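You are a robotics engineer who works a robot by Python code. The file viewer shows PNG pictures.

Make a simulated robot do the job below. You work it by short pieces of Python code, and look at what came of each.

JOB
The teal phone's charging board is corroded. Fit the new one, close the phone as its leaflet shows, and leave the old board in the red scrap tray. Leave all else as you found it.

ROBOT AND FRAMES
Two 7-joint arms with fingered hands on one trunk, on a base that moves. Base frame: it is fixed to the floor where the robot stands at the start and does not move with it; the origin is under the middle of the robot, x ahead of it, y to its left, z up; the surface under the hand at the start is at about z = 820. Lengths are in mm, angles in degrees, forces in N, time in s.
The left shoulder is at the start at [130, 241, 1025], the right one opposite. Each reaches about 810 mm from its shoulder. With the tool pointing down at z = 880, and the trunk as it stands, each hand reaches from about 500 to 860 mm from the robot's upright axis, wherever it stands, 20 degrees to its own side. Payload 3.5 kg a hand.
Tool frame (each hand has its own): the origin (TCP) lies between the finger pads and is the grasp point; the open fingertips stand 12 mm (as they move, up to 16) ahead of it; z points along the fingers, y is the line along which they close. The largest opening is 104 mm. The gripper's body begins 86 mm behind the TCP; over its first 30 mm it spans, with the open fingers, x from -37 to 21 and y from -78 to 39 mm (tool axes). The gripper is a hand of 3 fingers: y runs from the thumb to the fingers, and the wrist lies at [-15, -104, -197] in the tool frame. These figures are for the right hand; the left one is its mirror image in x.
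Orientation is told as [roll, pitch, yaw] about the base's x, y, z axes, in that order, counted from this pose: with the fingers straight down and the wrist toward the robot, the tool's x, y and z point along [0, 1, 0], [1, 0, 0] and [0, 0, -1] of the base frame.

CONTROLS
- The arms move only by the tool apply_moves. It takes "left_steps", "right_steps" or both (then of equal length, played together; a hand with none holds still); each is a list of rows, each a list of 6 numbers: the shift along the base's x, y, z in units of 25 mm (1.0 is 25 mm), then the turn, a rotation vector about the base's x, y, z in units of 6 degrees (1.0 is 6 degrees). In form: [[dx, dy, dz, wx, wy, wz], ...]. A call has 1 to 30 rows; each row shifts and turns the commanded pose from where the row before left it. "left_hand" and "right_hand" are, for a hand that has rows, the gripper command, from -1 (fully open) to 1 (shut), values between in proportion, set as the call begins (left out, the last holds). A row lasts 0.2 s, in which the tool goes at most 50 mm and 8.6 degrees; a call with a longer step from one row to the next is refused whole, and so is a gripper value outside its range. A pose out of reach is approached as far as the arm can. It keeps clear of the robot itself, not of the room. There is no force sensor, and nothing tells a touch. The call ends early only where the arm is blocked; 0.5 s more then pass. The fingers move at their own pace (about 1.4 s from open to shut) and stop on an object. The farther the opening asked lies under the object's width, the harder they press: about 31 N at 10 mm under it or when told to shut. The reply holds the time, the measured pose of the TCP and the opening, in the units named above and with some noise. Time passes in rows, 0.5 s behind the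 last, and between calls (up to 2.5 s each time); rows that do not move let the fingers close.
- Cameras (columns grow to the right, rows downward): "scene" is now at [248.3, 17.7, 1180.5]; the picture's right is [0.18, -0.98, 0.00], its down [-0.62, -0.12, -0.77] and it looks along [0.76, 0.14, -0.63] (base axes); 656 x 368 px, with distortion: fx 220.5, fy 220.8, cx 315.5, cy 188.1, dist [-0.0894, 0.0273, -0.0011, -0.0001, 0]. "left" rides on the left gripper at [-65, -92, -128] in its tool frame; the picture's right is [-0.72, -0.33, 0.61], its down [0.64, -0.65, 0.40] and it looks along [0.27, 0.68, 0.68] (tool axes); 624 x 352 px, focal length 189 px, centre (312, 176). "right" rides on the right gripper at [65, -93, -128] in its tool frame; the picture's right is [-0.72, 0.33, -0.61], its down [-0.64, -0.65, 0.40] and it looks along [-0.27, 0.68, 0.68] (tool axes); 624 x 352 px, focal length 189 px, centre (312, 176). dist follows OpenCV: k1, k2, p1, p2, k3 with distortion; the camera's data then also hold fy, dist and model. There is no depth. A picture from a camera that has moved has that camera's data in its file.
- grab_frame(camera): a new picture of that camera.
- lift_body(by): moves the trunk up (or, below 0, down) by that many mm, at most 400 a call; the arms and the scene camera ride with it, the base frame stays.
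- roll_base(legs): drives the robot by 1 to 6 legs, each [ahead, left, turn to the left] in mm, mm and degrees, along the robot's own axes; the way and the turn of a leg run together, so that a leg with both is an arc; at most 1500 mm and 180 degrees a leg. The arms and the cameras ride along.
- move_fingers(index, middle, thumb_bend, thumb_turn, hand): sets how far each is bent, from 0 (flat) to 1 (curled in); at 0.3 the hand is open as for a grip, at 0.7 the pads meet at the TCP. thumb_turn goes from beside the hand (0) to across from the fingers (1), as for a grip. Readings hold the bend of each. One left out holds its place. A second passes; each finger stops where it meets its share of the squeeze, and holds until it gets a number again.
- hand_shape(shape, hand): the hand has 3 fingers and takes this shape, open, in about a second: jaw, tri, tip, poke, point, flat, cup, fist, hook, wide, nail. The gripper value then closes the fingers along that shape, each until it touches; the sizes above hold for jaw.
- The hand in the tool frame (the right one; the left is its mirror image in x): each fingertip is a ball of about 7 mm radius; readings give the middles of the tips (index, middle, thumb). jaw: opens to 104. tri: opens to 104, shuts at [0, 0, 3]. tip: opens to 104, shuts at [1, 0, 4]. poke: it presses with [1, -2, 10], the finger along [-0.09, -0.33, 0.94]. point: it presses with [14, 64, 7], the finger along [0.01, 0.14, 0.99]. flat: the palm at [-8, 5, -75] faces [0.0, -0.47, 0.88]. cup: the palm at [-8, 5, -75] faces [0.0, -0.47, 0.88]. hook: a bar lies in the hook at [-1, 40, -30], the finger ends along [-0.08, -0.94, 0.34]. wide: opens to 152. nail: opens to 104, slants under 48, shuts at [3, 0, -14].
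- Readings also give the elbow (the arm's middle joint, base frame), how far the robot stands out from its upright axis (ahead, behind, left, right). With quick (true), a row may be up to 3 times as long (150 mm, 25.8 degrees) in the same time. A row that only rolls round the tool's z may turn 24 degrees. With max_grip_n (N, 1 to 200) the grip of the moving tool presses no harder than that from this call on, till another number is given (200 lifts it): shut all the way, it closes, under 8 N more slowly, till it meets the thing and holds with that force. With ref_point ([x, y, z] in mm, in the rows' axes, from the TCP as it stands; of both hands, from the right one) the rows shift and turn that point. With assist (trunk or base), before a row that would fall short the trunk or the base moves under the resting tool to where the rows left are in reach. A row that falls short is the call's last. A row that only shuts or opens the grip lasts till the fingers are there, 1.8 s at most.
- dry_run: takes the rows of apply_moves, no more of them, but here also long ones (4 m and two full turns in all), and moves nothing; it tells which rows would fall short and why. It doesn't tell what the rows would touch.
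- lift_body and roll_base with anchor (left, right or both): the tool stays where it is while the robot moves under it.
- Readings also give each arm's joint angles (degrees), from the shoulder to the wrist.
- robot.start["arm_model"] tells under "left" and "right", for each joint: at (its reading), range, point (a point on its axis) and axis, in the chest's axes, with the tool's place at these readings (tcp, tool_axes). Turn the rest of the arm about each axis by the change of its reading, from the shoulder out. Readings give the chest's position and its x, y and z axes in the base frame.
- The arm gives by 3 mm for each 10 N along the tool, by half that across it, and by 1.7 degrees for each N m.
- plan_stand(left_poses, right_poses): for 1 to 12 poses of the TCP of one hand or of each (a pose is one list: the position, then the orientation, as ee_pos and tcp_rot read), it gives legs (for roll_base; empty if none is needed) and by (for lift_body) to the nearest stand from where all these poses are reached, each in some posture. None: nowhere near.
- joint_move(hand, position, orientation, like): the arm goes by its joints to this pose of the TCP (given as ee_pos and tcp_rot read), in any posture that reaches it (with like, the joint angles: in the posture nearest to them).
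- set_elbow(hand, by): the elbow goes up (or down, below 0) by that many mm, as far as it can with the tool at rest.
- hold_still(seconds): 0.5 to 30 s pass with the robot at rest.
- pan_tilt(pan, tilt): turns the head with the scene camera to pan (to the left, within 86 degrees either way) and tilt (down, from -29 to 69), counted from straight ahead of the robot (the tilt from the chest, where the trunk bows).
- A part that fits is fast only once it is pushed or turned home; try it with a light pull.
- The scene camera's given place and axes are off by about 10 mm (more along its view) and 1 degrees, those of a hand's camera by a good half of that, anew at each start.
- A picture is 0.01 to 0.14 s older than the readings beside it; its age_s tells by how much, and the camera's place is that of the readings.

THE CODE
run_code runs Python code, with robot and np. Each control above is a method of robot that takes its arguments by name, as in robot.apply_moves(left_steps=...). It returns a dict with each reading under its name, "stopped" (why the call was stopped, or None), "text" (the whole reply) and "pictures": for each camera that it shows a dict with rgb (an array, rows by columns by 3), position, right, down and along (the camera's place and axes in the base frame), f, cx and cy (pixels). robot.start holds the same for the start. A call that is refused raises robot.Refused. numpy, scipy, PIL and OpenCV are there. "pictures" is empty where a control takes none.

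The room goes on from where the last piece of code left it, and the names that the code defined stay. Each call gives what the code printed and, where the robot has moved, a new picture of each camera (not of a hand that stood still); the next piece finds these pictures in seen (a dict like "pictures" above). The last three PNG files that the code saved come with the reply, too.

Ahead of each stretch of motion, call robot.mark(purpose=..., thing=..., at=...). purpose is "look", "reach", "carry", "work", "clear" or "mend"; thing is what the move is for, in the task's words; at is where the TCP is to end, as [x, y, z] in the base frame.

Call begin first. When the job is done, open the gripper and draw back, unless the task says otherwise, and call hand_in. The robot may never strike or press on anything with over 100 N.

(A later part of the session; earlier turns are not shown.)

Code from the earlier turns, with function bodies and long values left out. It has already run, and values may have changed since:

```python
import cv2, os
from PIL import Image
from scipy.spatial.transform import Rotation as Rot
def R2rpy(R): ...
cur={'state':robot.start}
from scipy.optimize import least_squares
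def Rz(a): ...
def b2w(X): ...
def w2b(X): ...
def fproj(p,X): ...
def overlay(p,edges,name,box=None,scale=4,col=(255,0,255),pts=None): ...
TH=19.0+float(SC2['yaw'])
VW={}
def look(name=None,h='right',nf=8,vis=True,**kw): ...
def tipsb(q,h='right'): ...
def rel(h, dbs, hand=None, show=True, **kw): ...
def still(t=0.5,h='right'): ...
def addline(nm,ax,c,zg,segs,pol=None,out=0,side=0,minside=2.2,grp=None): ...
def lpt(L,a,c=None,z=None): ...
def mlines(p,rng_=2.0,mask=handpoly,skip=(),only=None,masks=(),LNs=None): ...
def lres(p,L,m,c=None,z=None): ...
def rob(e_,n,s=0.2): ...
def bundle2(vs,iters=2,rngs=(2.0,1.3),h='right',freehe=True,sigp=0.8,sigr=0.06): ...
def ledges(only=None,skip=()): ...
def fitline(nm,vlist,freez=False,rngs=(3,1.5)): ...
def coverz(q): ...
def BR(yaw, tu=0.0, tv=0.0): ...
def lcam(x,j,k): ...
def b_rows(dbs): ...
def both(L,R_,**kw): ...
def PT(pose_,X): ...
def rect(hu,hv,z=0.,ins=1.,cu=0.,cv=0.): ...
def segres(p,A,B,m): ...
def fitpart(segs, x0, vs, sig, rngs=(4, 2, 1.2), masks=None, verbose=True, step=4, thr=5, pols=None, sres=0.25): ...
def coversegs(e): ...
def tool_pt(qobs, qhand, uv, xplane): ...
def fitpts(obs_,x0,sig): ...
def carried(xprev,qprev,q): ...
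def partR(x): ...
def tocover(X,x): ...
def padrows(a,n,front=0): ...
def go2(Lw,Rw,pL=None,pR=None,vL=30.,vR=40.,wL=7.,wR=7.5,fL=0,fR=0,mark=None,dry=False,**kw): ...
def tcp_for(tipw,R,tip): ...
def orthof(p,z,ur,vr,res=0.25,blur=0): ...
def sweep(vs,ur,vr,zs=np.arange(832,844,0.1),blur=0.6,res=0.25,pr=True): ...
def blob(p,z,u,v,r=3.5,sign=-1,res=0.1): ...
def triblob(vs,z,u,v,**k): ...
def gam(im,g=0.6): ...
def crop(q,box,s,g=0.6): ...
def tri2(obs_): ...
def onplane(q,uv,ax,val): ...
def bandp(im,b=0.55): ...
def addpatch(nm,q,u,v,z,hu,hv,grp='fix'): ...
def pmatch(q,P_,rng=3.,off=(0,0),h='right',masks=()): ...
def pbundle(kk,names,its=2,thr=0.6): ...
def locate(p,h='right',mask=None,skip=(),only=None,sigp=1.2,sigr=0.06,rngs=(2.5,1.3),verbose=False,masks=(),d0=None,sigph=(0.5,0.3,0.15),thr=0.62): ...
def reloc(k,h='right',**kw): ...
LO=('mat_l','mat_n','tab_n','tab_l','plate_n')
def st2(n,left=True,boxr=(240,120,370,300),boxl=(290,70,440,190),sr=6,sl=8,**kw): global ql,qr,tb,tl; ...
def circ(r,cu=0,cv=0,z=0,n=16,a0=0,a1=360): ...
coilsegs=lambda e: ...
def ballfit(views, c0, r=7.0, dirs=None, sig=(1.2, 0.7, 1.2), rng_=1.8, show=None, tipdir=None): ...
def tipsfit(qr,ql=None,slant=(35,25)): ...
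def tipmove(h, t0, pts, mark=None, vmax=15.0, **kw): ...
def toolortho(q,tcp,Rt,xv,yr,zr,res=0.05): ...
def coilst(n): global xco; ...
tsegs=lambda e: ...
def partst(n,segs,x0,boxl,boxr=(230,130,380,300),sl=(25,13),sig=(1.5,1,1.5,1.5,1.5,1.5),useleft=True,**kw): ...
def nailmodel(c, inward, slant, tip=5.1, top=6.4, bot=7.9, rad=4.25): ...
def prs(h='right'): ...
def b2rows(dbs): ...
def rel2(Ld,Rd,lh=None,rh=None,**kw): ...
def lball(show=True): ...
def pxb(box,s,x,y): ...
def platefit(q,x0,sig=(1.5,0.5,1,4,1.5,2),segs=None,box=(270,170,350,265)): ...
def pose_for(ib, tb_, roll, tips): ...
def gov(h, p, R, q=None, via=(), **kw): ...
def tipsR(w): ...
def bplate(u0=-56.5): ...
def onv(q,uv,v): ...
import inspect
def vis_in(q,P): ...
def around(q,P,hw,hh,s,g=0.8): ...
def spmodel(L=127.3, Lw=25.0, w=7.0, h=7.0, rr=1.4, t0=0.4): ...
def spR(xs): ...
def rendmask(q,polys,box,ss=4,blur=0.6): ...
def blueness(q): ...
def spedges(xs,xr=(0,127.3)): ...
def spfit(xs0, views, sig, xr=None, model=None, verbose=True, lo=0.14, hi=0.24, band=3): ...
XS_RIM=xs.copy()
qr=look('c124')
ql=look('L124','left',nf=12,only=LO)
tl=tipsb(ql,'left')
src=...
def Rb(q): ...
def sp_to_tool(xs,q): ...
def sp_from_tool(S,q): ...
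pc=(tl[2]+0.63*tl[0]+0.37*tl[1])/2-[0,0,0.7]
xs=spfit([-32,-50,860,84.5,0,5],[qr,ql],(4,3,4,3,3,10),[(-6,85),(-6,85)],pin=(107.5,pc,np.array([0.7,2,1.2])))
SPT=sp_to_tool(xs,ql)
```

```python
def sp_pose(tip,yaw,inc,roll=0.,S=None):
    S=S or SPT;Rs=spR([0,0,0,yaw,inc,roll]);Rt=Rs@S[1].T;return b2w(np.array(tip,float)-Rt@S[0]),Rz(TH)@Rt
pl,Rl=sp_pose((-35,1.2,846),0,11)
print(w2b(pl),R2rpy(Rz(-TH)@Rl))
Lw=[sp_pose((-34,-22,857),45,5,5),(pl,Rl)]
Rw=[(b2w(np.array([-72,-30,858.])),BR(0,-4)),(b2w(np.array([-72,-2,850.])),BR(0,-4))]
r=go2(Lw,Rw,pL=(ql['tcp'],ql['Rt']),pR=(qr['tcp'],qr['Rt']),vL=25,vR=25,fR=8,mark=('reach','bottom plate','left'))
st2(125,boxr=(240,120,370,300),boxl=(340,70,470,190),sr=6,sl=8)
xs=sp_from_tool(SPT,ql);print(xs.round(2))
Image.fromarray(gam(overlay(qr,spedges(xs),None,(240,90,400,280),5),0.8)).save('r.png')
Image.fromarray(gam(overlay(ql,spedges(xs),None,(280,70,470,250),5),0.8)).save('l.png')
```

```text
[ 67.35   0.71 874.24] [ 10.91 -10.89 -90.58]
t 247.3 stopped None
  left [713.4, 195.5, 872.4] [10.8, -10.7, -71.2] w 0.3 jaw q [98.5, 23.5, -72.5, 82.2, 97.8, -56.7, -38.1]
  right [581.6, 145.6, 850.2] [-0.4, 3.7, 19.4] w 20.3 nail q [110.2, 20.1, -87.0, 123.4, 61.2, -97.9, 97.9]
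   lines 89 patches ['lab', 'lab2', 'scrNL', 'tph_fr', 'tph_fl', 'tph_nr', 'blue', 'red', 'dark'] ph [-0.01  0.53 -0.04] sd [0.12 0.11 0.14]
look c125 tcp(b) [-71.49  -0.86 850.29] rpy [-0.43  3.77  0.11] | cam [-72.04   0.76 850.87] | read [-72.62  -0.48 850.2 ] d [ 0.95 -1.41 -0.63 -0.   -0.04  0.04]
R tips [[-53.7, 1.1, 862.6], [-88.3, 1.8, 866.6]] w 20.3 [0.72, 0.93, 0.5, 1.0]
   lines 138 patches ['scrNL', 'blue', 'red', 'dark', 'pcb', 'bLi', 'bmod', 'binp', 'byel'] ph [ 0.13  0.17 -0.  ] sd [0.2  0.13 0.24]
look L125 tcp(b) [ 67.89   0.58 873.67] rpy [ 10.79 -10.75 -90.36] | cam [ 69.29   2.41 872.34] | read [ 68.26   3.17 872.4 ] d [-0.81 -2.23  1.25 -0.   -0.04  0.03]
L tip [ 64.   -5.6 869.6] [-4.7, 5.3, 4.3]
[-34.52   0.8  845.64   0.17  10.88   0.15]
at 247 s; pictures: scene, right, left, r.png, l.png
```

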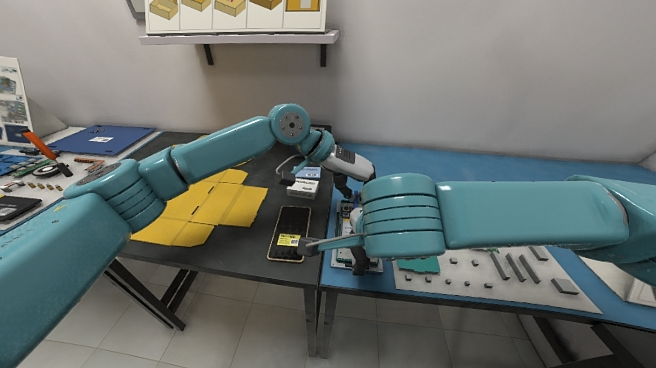

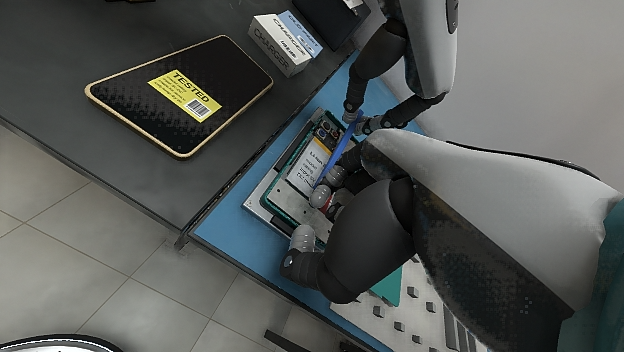

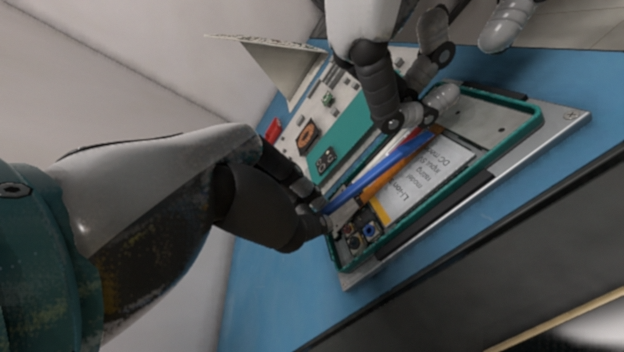

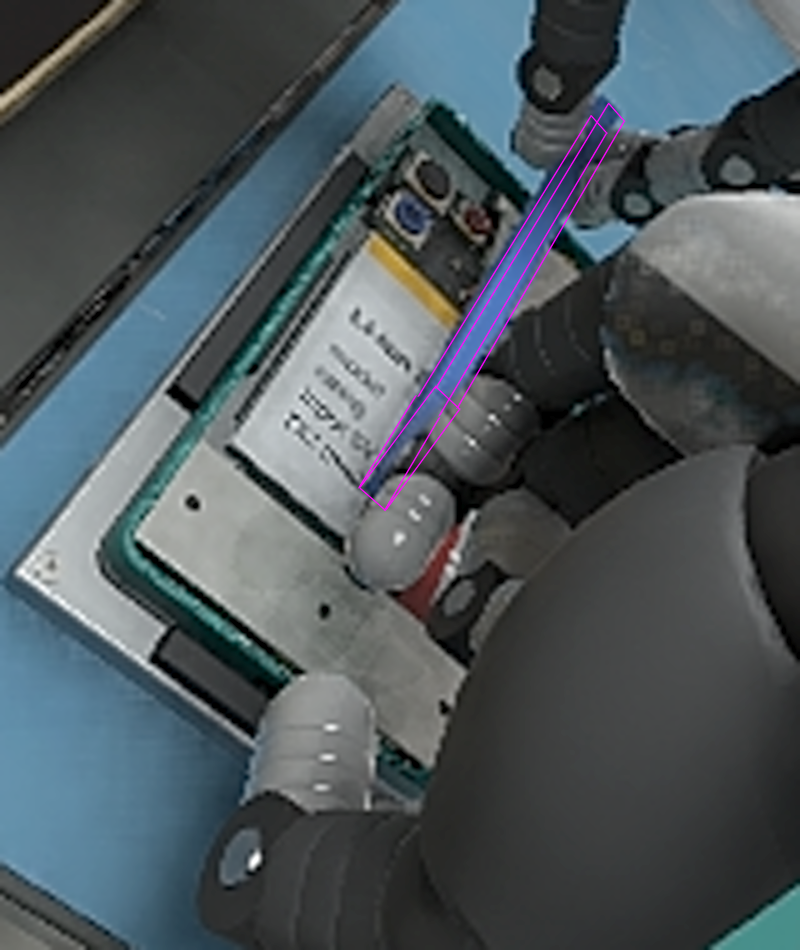

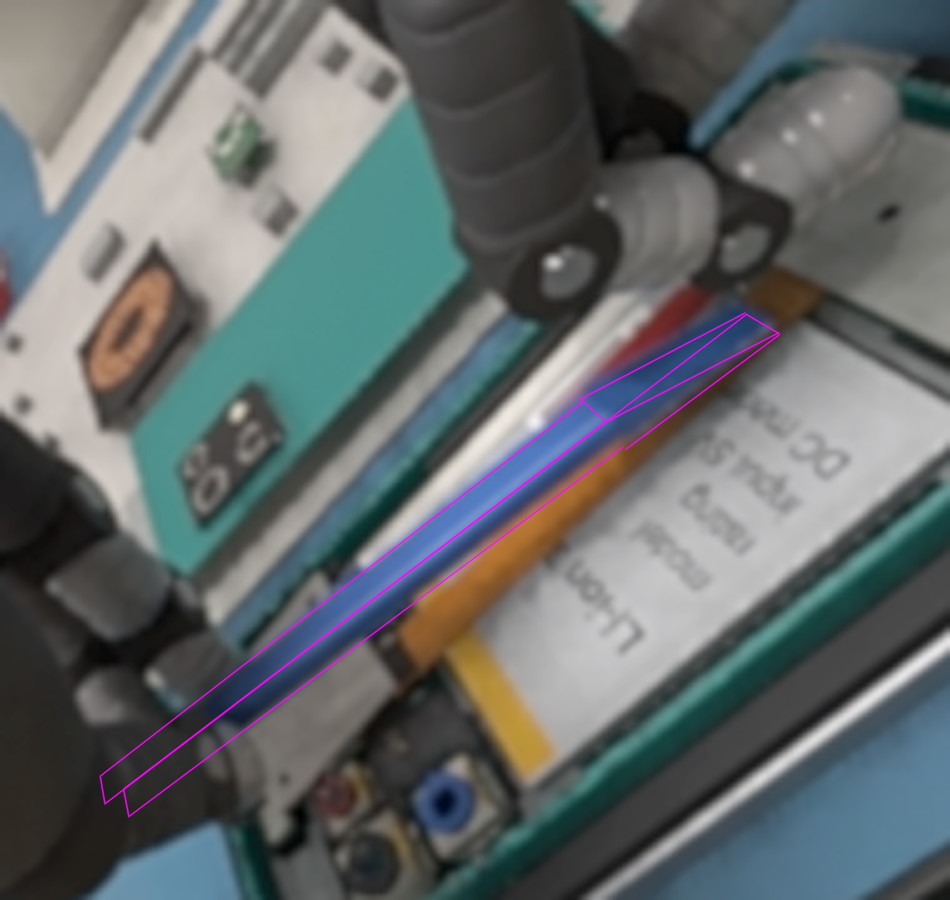

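```python
pc=(tl[2]+0.63*tl[0]+0.37*tl[1])/2-[0,0,0.7];print(pc)
xs=spfit(xs,[qr,ql],(2,3,3,3,3,8),[(50,95),(-6,92)],pin=(107.5,pc,np.array([2,1.0,1.5])))
S2=sp_to_tool(xs,ql);print(S2[0].round(2),SPT[0].round(2))
Image.fromarray(gam(overlay(qr,spedges(xs),None,(290,100,380,210),9),0.8)).save('r.png')
Image.fromarray(gam(overlay(ql,spedges(xs),None,(310,110,460,230),7),0.8)).save('l.png')
Image.fromarray(crop(ql,(390,115,450,165),16,0.7)).save('a.png')
```

```text
[ 69.44   2.05 869.62]
spudger [-34.8   -1.33 846.71   1.7   11.63 -24.34] sd [0.16 0.46 0.51 0.39 0.4  0.98] butt [ 89.1   3.8 875.5]
[-105.91   -2.52    7.26] [-105.77   -4.81    7.95]
at 247 s; pictures: r.png, l.png, a.png
```

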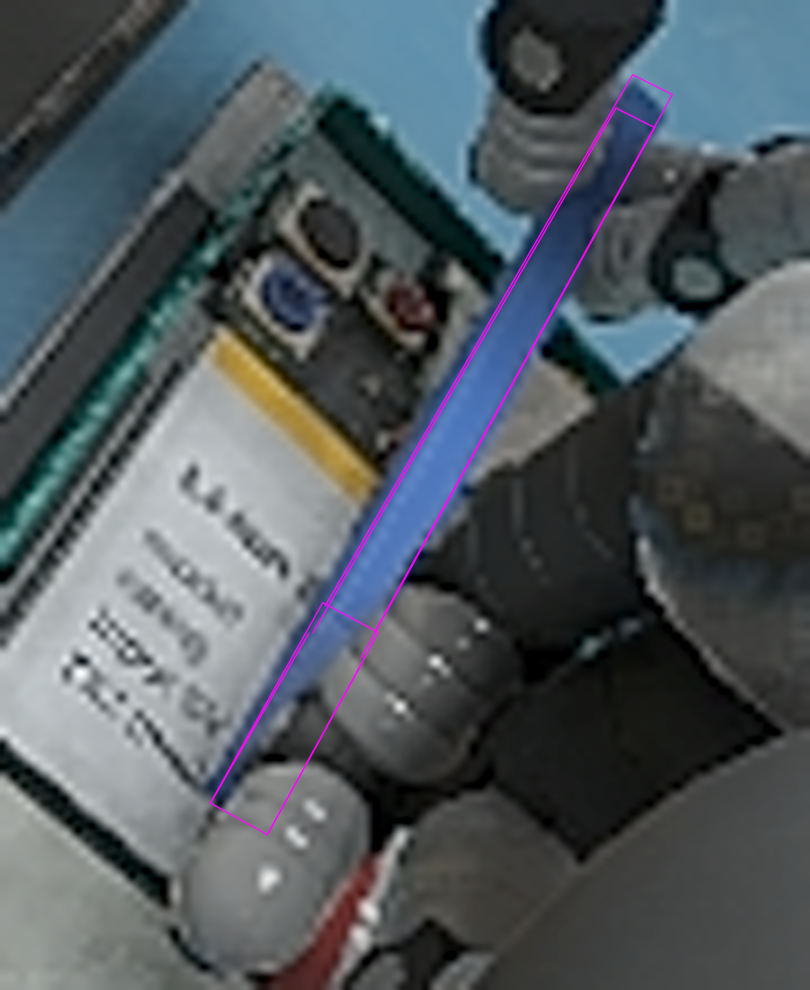

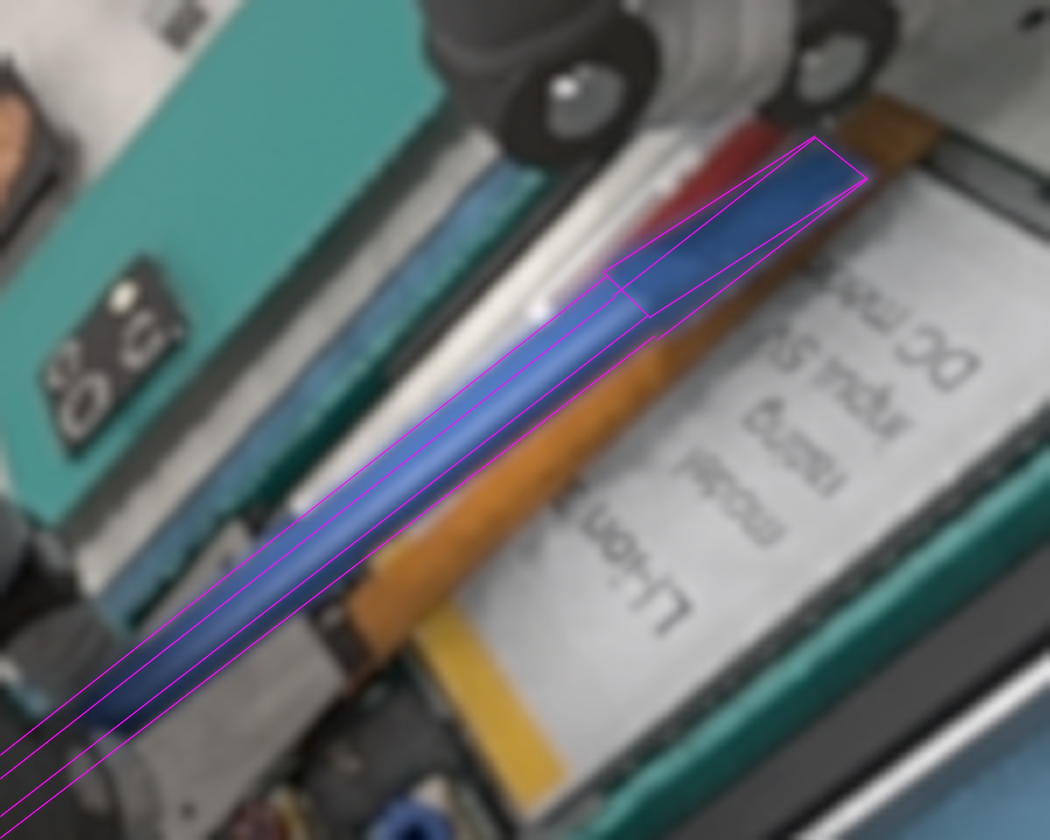

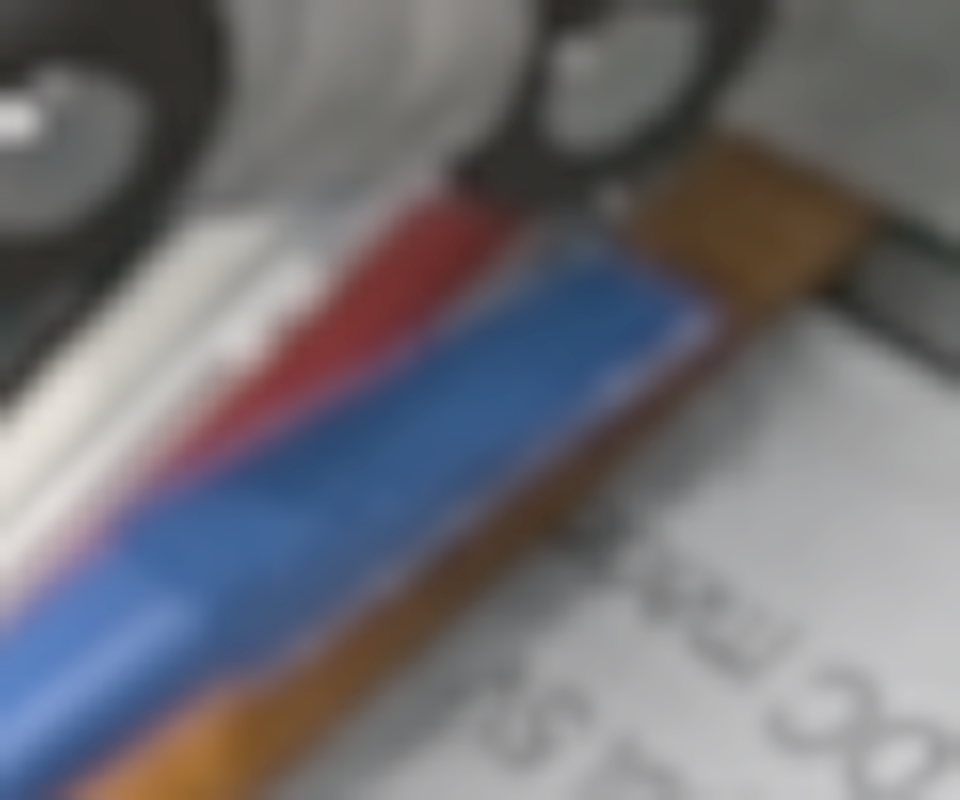

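```python
def tipsT(h='right'): return np.array(cur['state'][h+'_fingertips'])
def at_tip(k,ball,R,h='right'): return b2w(np.array(ball,float))-R@tipsT(h)[k],R
RTH=BR(-25,18,-8)
print((Rz(-TH)@RTH@(tipsT()[0]-tipsT()[2])).round(1))
p,R=at_tip(2,(-68,1,860),RTH)
gov('right',p,R,via=[(b2w(np.array([-71,-6,856.])),BR(-6,2,-2))],mark=('reach','bottom plate'))
st2(126)
Image.fromarray(gam(overlay(qr,spedges(xs),None,(250,90,400,250),6),0.8)).save('r.png')
Image.fromarray(gam(overlay(ql,spedges(xs),None,(310,90,470,230),7),0.8)).save('l.png')
```

```text
[ 30.1 -14.1  10.1]
t 249.0 [-47.7   -9.19 854.  ] [0.5, -19.6, -4.6] w 20.3 [[1.8, 16.9, -13.5], [-8.6, -3.9, -47.0], [2.6, -17.8, -15.2]] [0.72, 0.93, 0.5, 1.0]
   lines 124 patches ['scrNL', 'tph_fr', 'tph_fl', 'tph_nr', 'blue', 'red', 'dark', 'bLi', 'bmod', 'binp'] ph [0.34 0.48 0.02] sd [0.08 0.09 0.13]
look c126 tcp(b) [-47.15 -10.46 854.18] rpy [  0.56 -19.56 -23.85] | cam [-47.37 -10.38 853.36] | read [-47.7   -9.19 854.  ] d [ 0.26  0.04  0.82 -0.05  0.03  0.02]
R tips [[-36.0, -13.5, 872.6], [-66.2, 0.6, 862.6]] w 20.3 [0.72, 0.93, 0.5, 1.0]
   lines 143 patches ['scrNL', 'blue', 'red', 'dark', 'pcb', 'bLi', 'bmod', 'binp', 'byel'] ph [0.05 0.21 0.01] sd [0.18 0.14 0.23]
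look L126 tcp(b) [ 67.6    0.64 874.89] rpy [ 10.85 -10.72 -90.35] | cam [ 68.1    2.27 873.29] | read [ 68.58   3.17 872.9 ] d [-0.11 -1.89  1.54 -0.01 -0.02  0.1 ]
L tip [ 63.8  -5.5 870.9] [-4.7, 5.3, 4.3]
at 249 s; pictures: scene, right, r.png, l.png
```

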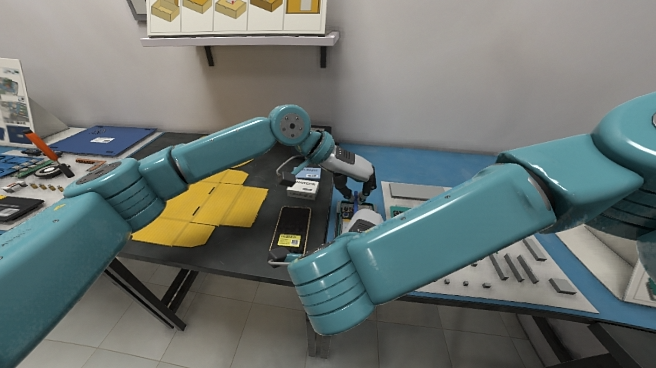

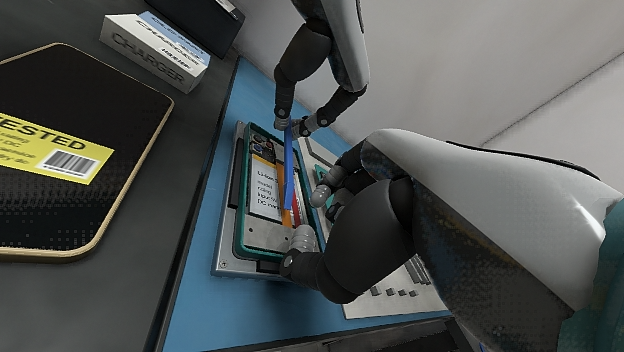

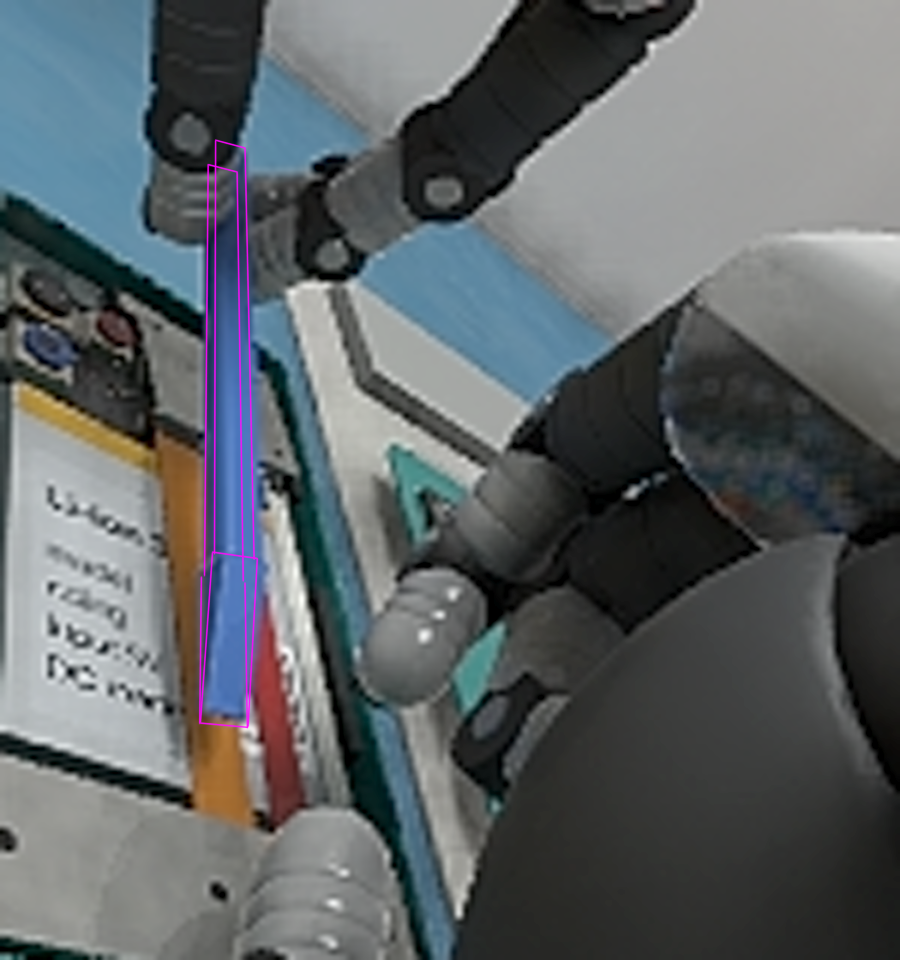

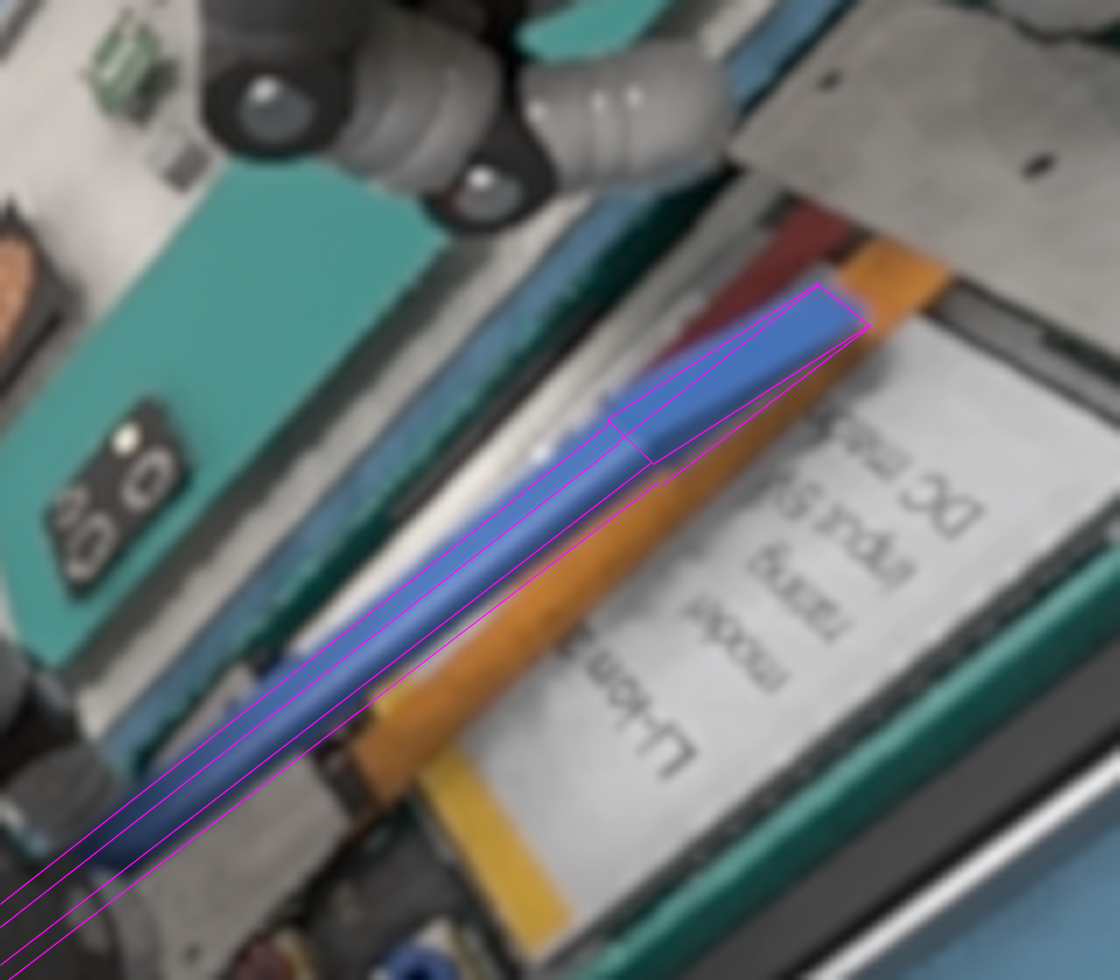

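```python
pc=(tl[2]+0.63*tl[0]+0.37*tl[1])/2-[0,0,0.7];print(pc)
for r0_ in (-25,-10,5):
    xs1=spfit([-35,-1,848,1.7,11.5,r0_],[qr,ql],(2,3,3,3,3,15),[(-6,92),(-6,92)],pin=(107.5,pc,np.array([2,1.0,1.5])))
Image.fromarray(np.hstack([gam(overlay(qr,spedges(xs1),None,(272,170,305,220),16),0.8),crop(qr,(272,170,305,220),16,0.8)])).save('r.png')
Image.fromarray(np.hstack([gam(overlay(ql,spedges(xs1),None,(385,122,440,172),10),0.8),crop(ql,(385,122,440,172),10,0.8)])).save('l.png')
```

```text
[ 69.15   2.1  870.84]
spudger [-35.07  -0.19 849.17   0.3    9.97 -22.48] sd [0.1  0.15 0.15 0.31 0.33 0.92] butt [ 89.7   1.8 874.4]
spudger [-35.07  -0.18 849.15   0.31   9.98 -22.07] sd [0.1  0.15 0.16 0.31 0.34 0.94] butt [ 89.7   1.8 874.4]
spudger [-35.08  -0.21 849.1    0.34  10.   -21.84] sd [0.1  0.15 0.16 0.31 0.34 0.96] butt [ 89.7   1.8 874.4]
at 249 s; pictures: r.png, l.png
```

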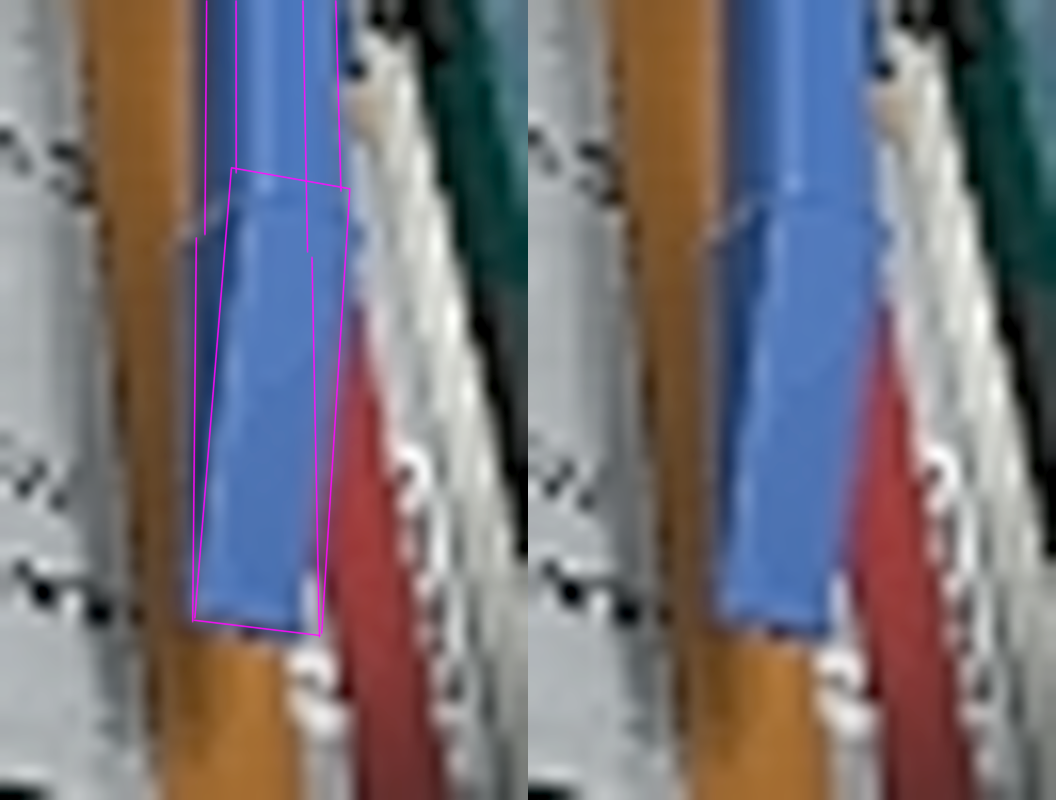

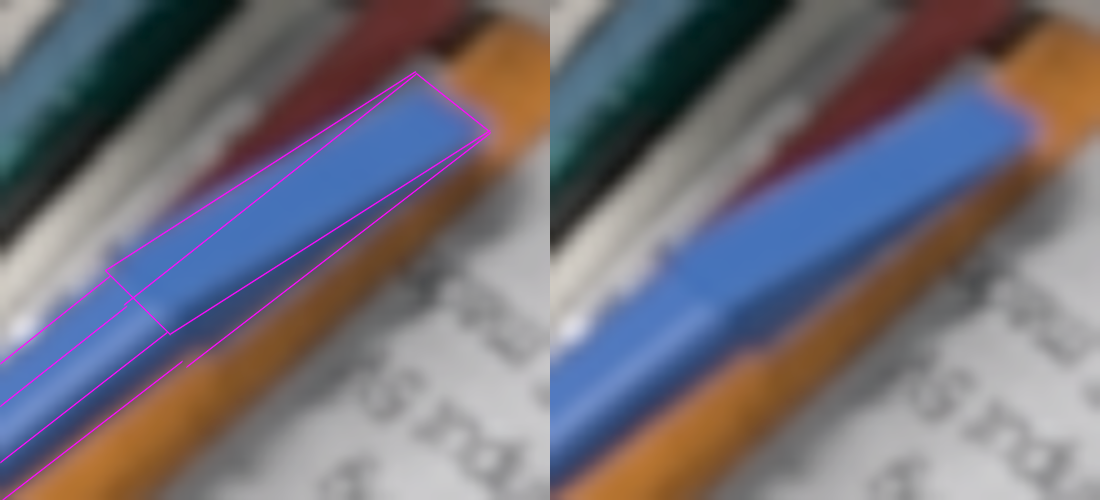

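```python
def wedge_faces(w=7.,wt=7.,h=7.,Lw=25.,t0=0.4):
    A=lambda *a:np.array(a,float)
    top=A((0,-wt/2,t0),(0,wt/2,t0),(Lw,w/2,h),(Lw,-w/2,h));l=A((0,wt/2,0),(0,wt/2,t0),(Lw,w/2,h),(Lw,w/2,0));r=l*[1,-1,1];fr=A((0,-wt/2,0),(0,wt/2,0),(0,wt/2,t0),(0,-wt/2,t0))
    return [(top,A(-(h-t0)/Lw,0,1)),(l,A(0,1,0)),(r,A(0,-1,0)),(fr,A(-1,0,0))]
def spfit2(xs0,views,sig,pin=None,dims=None,fitd=False,xmin=None,verbose=True,barr=None,its=3):
    # photometric fit of the wedge (one colour per face over a filled-in background) plus the bar's outline
    dims=np.array(dims if dims is not None else SPD,float);x0_=np.concatenate([xs0,dims]);sg=np.concatenate([sig,[0.6,0.8,0.6,1.5,0.3] if fitd else [1e-3]*5]);X=x0_.copy();nv=11 if fitd else 6
    xmin=xmin or [-5]*len(views);barr=barr or [(30,90)]*len(views)
    def layers(X,q,box,bl):
        R=spR(X);cam=R.T@(w2b(q['position'])-X[:3]);Ls=[]
        for F_,n_ in wedge_faces(*X[6:]):
            Ls.append(rendmask(q,[F_@R.T+X[:3]],box,8,bl) if (cam-F_[0])@n_>0 else np.zeros((box[3]-box[1],box[2]-box[0]),np.float32))
        allm=rendmask(q,[P_@R.T+X[:3] for P_ in spmodel(127.3,X[9],7.,X[8],1.4,X[10])[:1]]+[np.vstack([F_ for F_,_ in wedge_faces(*X[6:])])@R.T+X[:3]],box,8,bl)
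        return Ls[1]+Ls[2],allm
    for it in range(its):
        D=[]
        for q,xm,br in zip(views,xmin,barr):
            R=spR(X);bl=0.55 if q.get('h')=='right' else 0.95
            def zone(a_,b_,box): return rendmask(q,[np.array([(xx_,yy_,zz_) for xx_ in (a_,b_) for yy_ in (-6.5,6.5) for zz_ in (-1,8)])@R.T+X[:3]],box,2,0.01)>0.5
            uv=fproj(q,b2w(np.array([(-6,0,0),(br[1]+3,0,3.5)])@R.T+X[:3]));box=[int(max(0,uv[:,0].min()-14)),int(max(0,uv[:,1].min()-14)),int(min(624,uv[:,0].max()+15)),int(min(352,uv[:,1].max()+15))]
            a=np.asarray(q['rgb'],np.float32)[box[1]:box[3],box[0]:box[2]];side,allm=layers(X,q,box,bl)
            zw=zone(xm,17,box)&~(rendmask(q,[spmodel()[0]@R.T+X[:3]],box,2,0.7)>0.2);zb=zone(br[0],br[1],box)
            w_=cv2.GaussianBlur((allm<0.04).astype(np.float32),(0,0),1.3)+1e-9;Bg=cv2.GaussianBlur(a*(allm<0.04)[...,None],(0,0),1.3)/w_[...,None]
            w_=cv2.GaussianBlur((allm>0.93).astype(np.float32),(0,0),1.5)+1e-9;Fg=cv2.GaussianBlur(a*(allm>0.93)[...,None],(0,0),1.5)/w_[...,None]
            D.append((q,box,a,Bg,Fg,zw&(allm>0.01),zb&(allm>0.05)&(allm<0.95),bl))
        CH=np.array([[0,-1,1],[-1,0,1],[0.2,0.3,0.2]]).T
        def f(v):
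            X_=np.concatenate([v,X[nv:]]);o=[((X_-x0_)/sg)[:nv]]
            if pin: o.append((X_[:3]+spR(X_)@np.array([pin[0],0,3.5])-pin[1])/pin[2])
            for q,box,a,Bg,Fg,mw,mb,bl in D:
                side,allm=layers(X_,q,box,bl);A_=np.stack([(allm-side)[mw],side[mw]],1);y_=(a-Bg*(1-allm)[...,None])[mw]
                col=np.linalg.solve(A_.T@A_+0.3*np.eye(2),A_.T@y_+0.3*np.array([[68,110,190],[40,65,115.]]));e=((A_@col-y_)@CH).ravel()/9.
                e2=(((Fg*allm[...,None]+Bg*(1-allm)[...,None]-a)[mb])@CH[:,:2]).ravel()/25.
                e=np.concatenate([e,e2]);o.append(np.sign(e)*np.sqrt(np.log1p(e*e)))
            return np.concatenate(o)
        hs=(0.2,0.2,0.2,0.2,0.2,2.5,0.25,0.25,0.25,0.5,0.15)
        def jac(v):
            J=[]
            for i in range(nv):
                d=np.zeros(nv);d[i]=min(hs[i],sg[i]);J.append((f(v+d)-f(v-d))/(2*d[i]))
            return np.array(J).T
        sol=least_squares(f,X[:nv],jac,max_nfev=8);X[:nv]=sol.x
    sd=np.sqrt(np.diag(np.linalg.inv(sol.jac.T@sol.jac)))
    if verbose: print('spudger',X[:nv].round(2),'sd',sd.round(2),'cost',round(sol.cost))
    return X[:nv]
SPD=np.array([7.,7.,7.,25.,0.4])
import time;t_=time.time()
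Xd=spfit2(XS_RIM,[VW['c121'],VW['L121']],(1,1,0.05,1,0.05,0.2),fitd=True);print(time.time()-t_)
for r0_ in (-20,-5):
    Xe=spfit2(np.r_[xs1[:5],r0_],[qr,ql],(2,2,2,2,2,15),pin=(107.5,pc,np.array([2,1.0,1.5])),fitd=True,dims=Xd[6:])
print(time.time()-t_)
```

```text
spudger [-27.44 -53.8  840.89  85.46   0.01  -0.09   7.93   7.42   6.55  24.39   0.21] sd [0.06 0.05 0.05 0.08 0.05 0.2  0.11 0.07 0.07 0.4  0.11] cost 283
5.841154098510742
spudger [-35.06   0.49 849.06   1.    10.95 -12.63   7.61   6.77   6.56  22.13   0.51] sd [0.04 0.05 0.06 0.26 0.27 0.69 0.08 0.07 0.09 0.38 0.09] cost 439
spudger [-35.14   0.69 849.64   0.95  10.57 -12.17   7.84   6.68   6.42  22.99  -0.71] sd [0.03 0.05 0.08 0.27 0.28 0.69 0.09 0.07 0.08 0.41 0.11] cost 439
17.39522933959961
at 249 s; pictures: none, as the robot has not moved
```

```python
SPD=np.array([7.8,7.0,6.5,23.5,0.4])
def spmodel(L=127.3,Lw=23.5,w=7.4,h=6.5,rr=1.4,t0=0.4):
    w=7.4;bar=[(xx_,sy*(w/2-rr+rr*np.cos(a_)),h/2+sz*(h/2-rr+rr*np.sin(a_))) for xx_ in (Lw,L) for sy in (-1,1) for sz in (-1,1) for a_ in np.radians([0,30,60,90])]
    wed=[(0,sy*3.5,z_) for sy in (-1,1) for z_ in (0,t0)]+[(Lw,sy*3.9,z_) for sy in (-1,1) for z_ in (0,h)]
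    return [np.array(bar),np.array(wed)]
SPM=spmodel()
def spedges(xs):
    R=spR(xs);o=np.array(xs[:3]);E=[]
    for A,B in [((0,-3.5,0.2),(0,3.5,0.2))]+[((0,sy*3.5,0.4),(23.5,sy*3.9,6.5)) for sy in (-1,1)]+[((0,sy*3.5,0),(23.5,sy*3.9,0)) for sy in (-1,1)]+[((23.5,-3.9,6.5),(23.5,3.9,6.5))]+[((23.5,sy,z_),(127.3,sy,z_)) for sy in (-3.3,3.3) for z_ in (0.4,6.1)]:
        E.append((b2w(o+R@np.array(A)),b2w(o+R@np.array(B))))
    return E
def pinch(): return (tl[2]+0.63*tl[0]+0.37*tl[1])/2-[0,0,0.7]
xs=spfit2(Xe[:6],[qr,ql],(2,2,2,2,2,15),pin=(107.5,pinch(),np.array([2,1.0,1.5])))
SPT=sp_to_tool(xs,ql);print(SPT[0].round(2),SPT[1].round(3))
def spgo(tip,yaw,inc,roll=0.,via=(),**kw):
    p,R=sp_pose(tip,yaw,inc,roll);return gov('left',p,R,via=[sp_pose(*v_) for v_ in via],**kw)
def spst(n,boxr,boxl,sr=8,sl=8,sig=(1.5,1.5,1.5,1,1,3),fit=True,**kw):
    global xs
    st2(n);xs0=sp_from_tool(SPT,ql);print('pred   ',xs0.round(2))
    xs=spfit2(xs0,[qr,ql],sig,pin=(107.5,xs0[:3]+spR(xs0)@[107.5,0,3.5],np.array([1.,0.6,0.6])),**kw) if fit else xs0
    Image.fromarray(gam(overlay(qr,spedges(xs),None,boxr,sr),0.8)).save('r.png');Image.fromarray(gam(overlay(ql,spedges(xs),None,boxl,sl),0.8)).save('l.png')
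spgo((-41.5,2.0,839.0),0,11,mark=('reach','bottom plate'),vmax=6.,wmax=5.)
spst(127,(245,170,325,260),(380,90,470,180),11,11)
```

```text
spudger [-35.11   0.47 849.1    0.89  10.64 -10.79] sd [0.02 0.04 0.05 0.23 0.24 0.44] cost 445
[-105.67   -4.02    5.69] [[ 1.    0.01  0.  ]
 [ 0.01 -1.   -0.  ]
 [ 0.    0.   -1.  ]]
t 250.0 [ 62.55  -0.13 861.6 ] [11.1, -0.2, -70.4] w 0.3 [[-4.7, 5.3, 4.3], [10.7, 6.0, 3.8], [0.9, -9.7, 2.4]] [0.7, 0.7, 0.67, 1.0]
   lines 123 patches ['scrNL', 'tph_fr', 'tph_fl', 'tph_nr', 'blue', 'dark', 'bLi', 'bmod', 'binp'] ph [0.23 0.51 0.01] sd [0.1  0.09 0.14]
look c127 tcp(b) [-47.35 -10.29 853.54] rpy [  0.49 -19.46 -23.71] | cam [-47.26 -10.21 852.9 ] | read [-47.66  -9.09 853.5 ] d [-0.06 -0.12  0.64 -0.04  0.03  0.04]
R tips [[-36.2, -13.3, 871.9], [-66.4, 0.8, 862.0]] w 20.3 [0.72, 0.93, 0.5, 1.0]
   lines 135 patches ['scrNL', 'blue', 'red', 'dark', 'pcb', 'bLi', 'bmod', 'binp', 'byel'] ph [-0.07  0.4  -0.01] sd [0.17 0.14 0.23]
look L127 tcp(b) [ 61.52  -1.1  863.79] rpy [ 11.19  -0.18 -89.65] | cam [ 63.42   0.99 862.18] | read [ 62.55  -0.13 861.6 ] d [-1.21 -2.56  1.49 -0.05 -0.04  0.03]
L tip [ 57.8  -6.4 858.7] [-4.7, 5.3, 4.3]
pred    [-41.06   2.22 837.7   -0.4   11.02  -0.05]
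spudger [-40.89   2.25 837.73  -0.41  11.     1.43] sd [0.03 0.05 0.07 0.16 0.22 0.42] cost 494
at 250 s; pictures: scene, left, r.png, l.png
```

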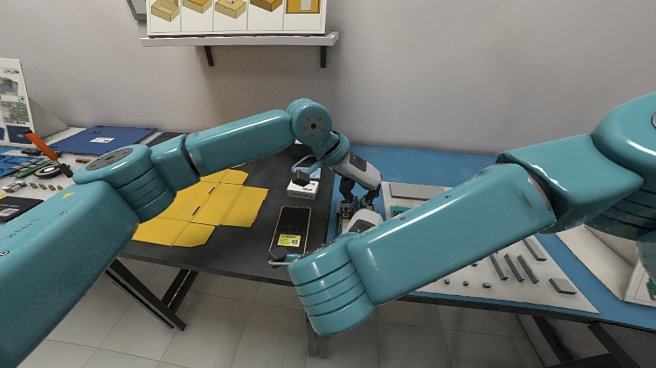

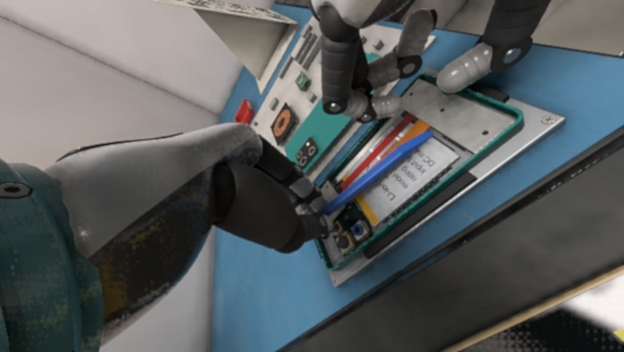

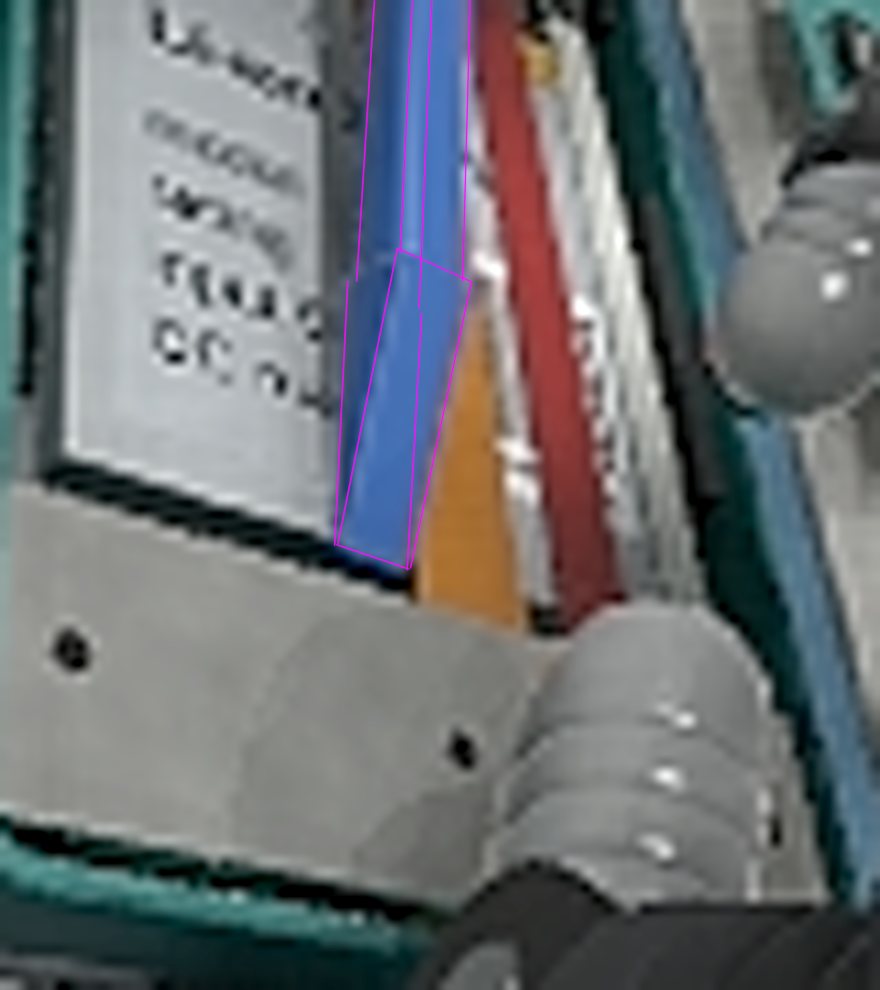

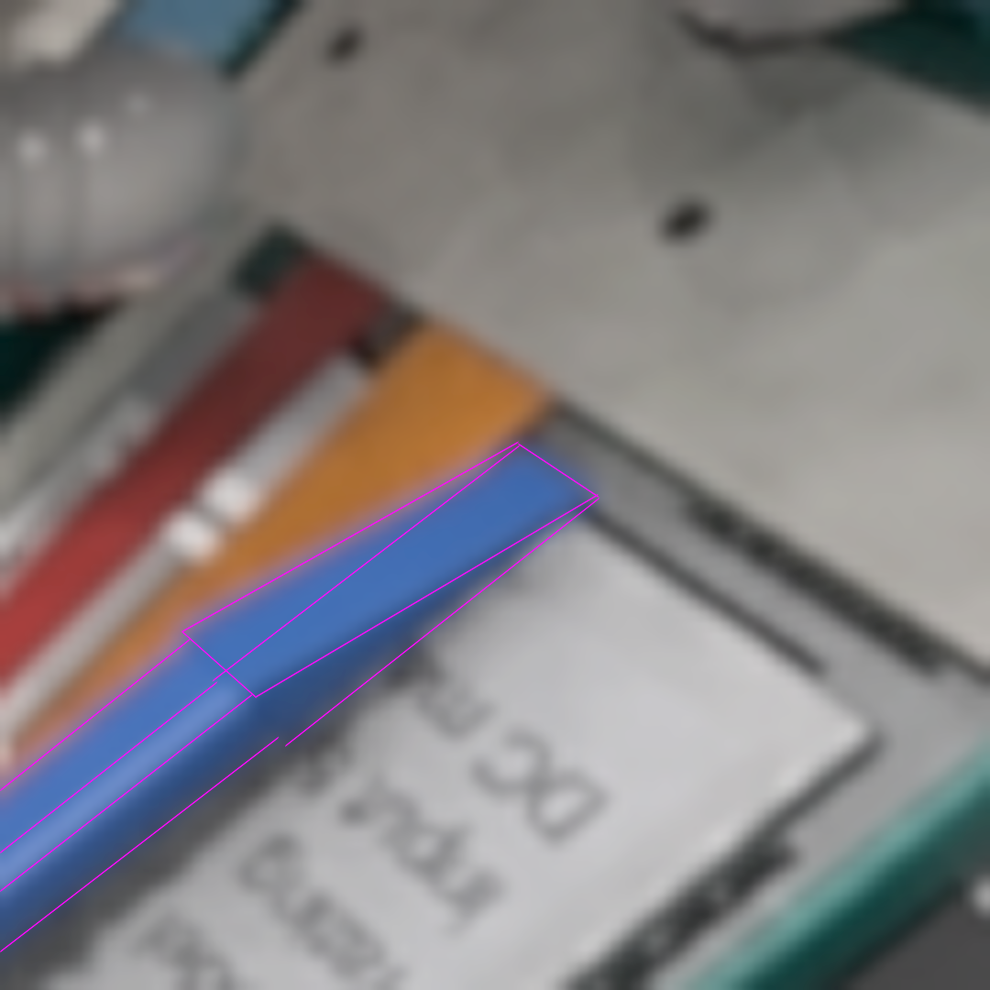

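```python
SPT=sp_to_tool(xs,ql)
robot.mark(purpose='work',thing='bottom plate',at=[float(v) for v in sp_pose((-48,1.8,836.3),0,11)[0]])
rel('left',[(-0.8,-0.4,-1.4),(-2.5,0,-0.1),(-2.5,0,0),(-1.3,0,0)])
spst(128,(245,170,325,260),(380,90,470,180),11,11,xmin=[9,6]);bplate()
```

```text
t 251.1 stop None [ 55.65  -0.48 860.8 ] [11.1, -0.2, -70.4] w 0.2 [[-4.7, 5.3, 4.3], [10.7, 6.0, 3.8], [0.9, -9.7, 2.4]]
   lines 123 patches ['scrNL', 'tph_fr', 'tph_fl', 'tph_nr', 'dark', 'bLi', 'bmod', 'binp'] ph [0.19 0.42 0.01] sd [0.1  0.08 0.14]
look c128 tcp(b) [-47.36 -10.39 853.52] rpy [  0.51 -19.46 -23.68] | cam [-47.27 -10.19 852.87] | read [-47.57  -9.13 853.5 ] d [-0.08 -0.31  0.65 -0.03  0.01  0.07]
R tips [[-36.2, -13.4, 871.9], [-66.4, 0.6, 861.9]] w 20.3 [0.72, 0.93, 0.5, 1.0]
   lines 134 patches ['scrNL', 'blue', 'dark', 'bLi', 'bmod', 'binp', 'byel'] ph [ 0.1   0.23 -0.01] sd [0.18 0.13 0.23]
look L128 tcp(b) [ 55.64  -1.63 862.88] rpy [ 11.13  -0.21 -89.6 ] | cam [ 56.96  -0.18 862.59] | read [ 55.65  -0.48 860.8 ] d [-0.86 -1.8   0.2  -0.01 -0.04  0.01]
L tip [ 51.9  -7.  857.8] [-4.7, 5.3, 4.3]
pred    [-46.79   1.61 836.91  -0.35  10.94   1.39]
spudger [-45.84   1.69 837.23  -0.51  10.71  -0.03] sd [0.16 0.15 0.25 0.19 0.27 0.59] cost 311
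hole [-56.7   27.66 838.9 ] [-56.4   27.68 838.9 ]
at 251 s; pictures: scene, left, r.png, l.png
```

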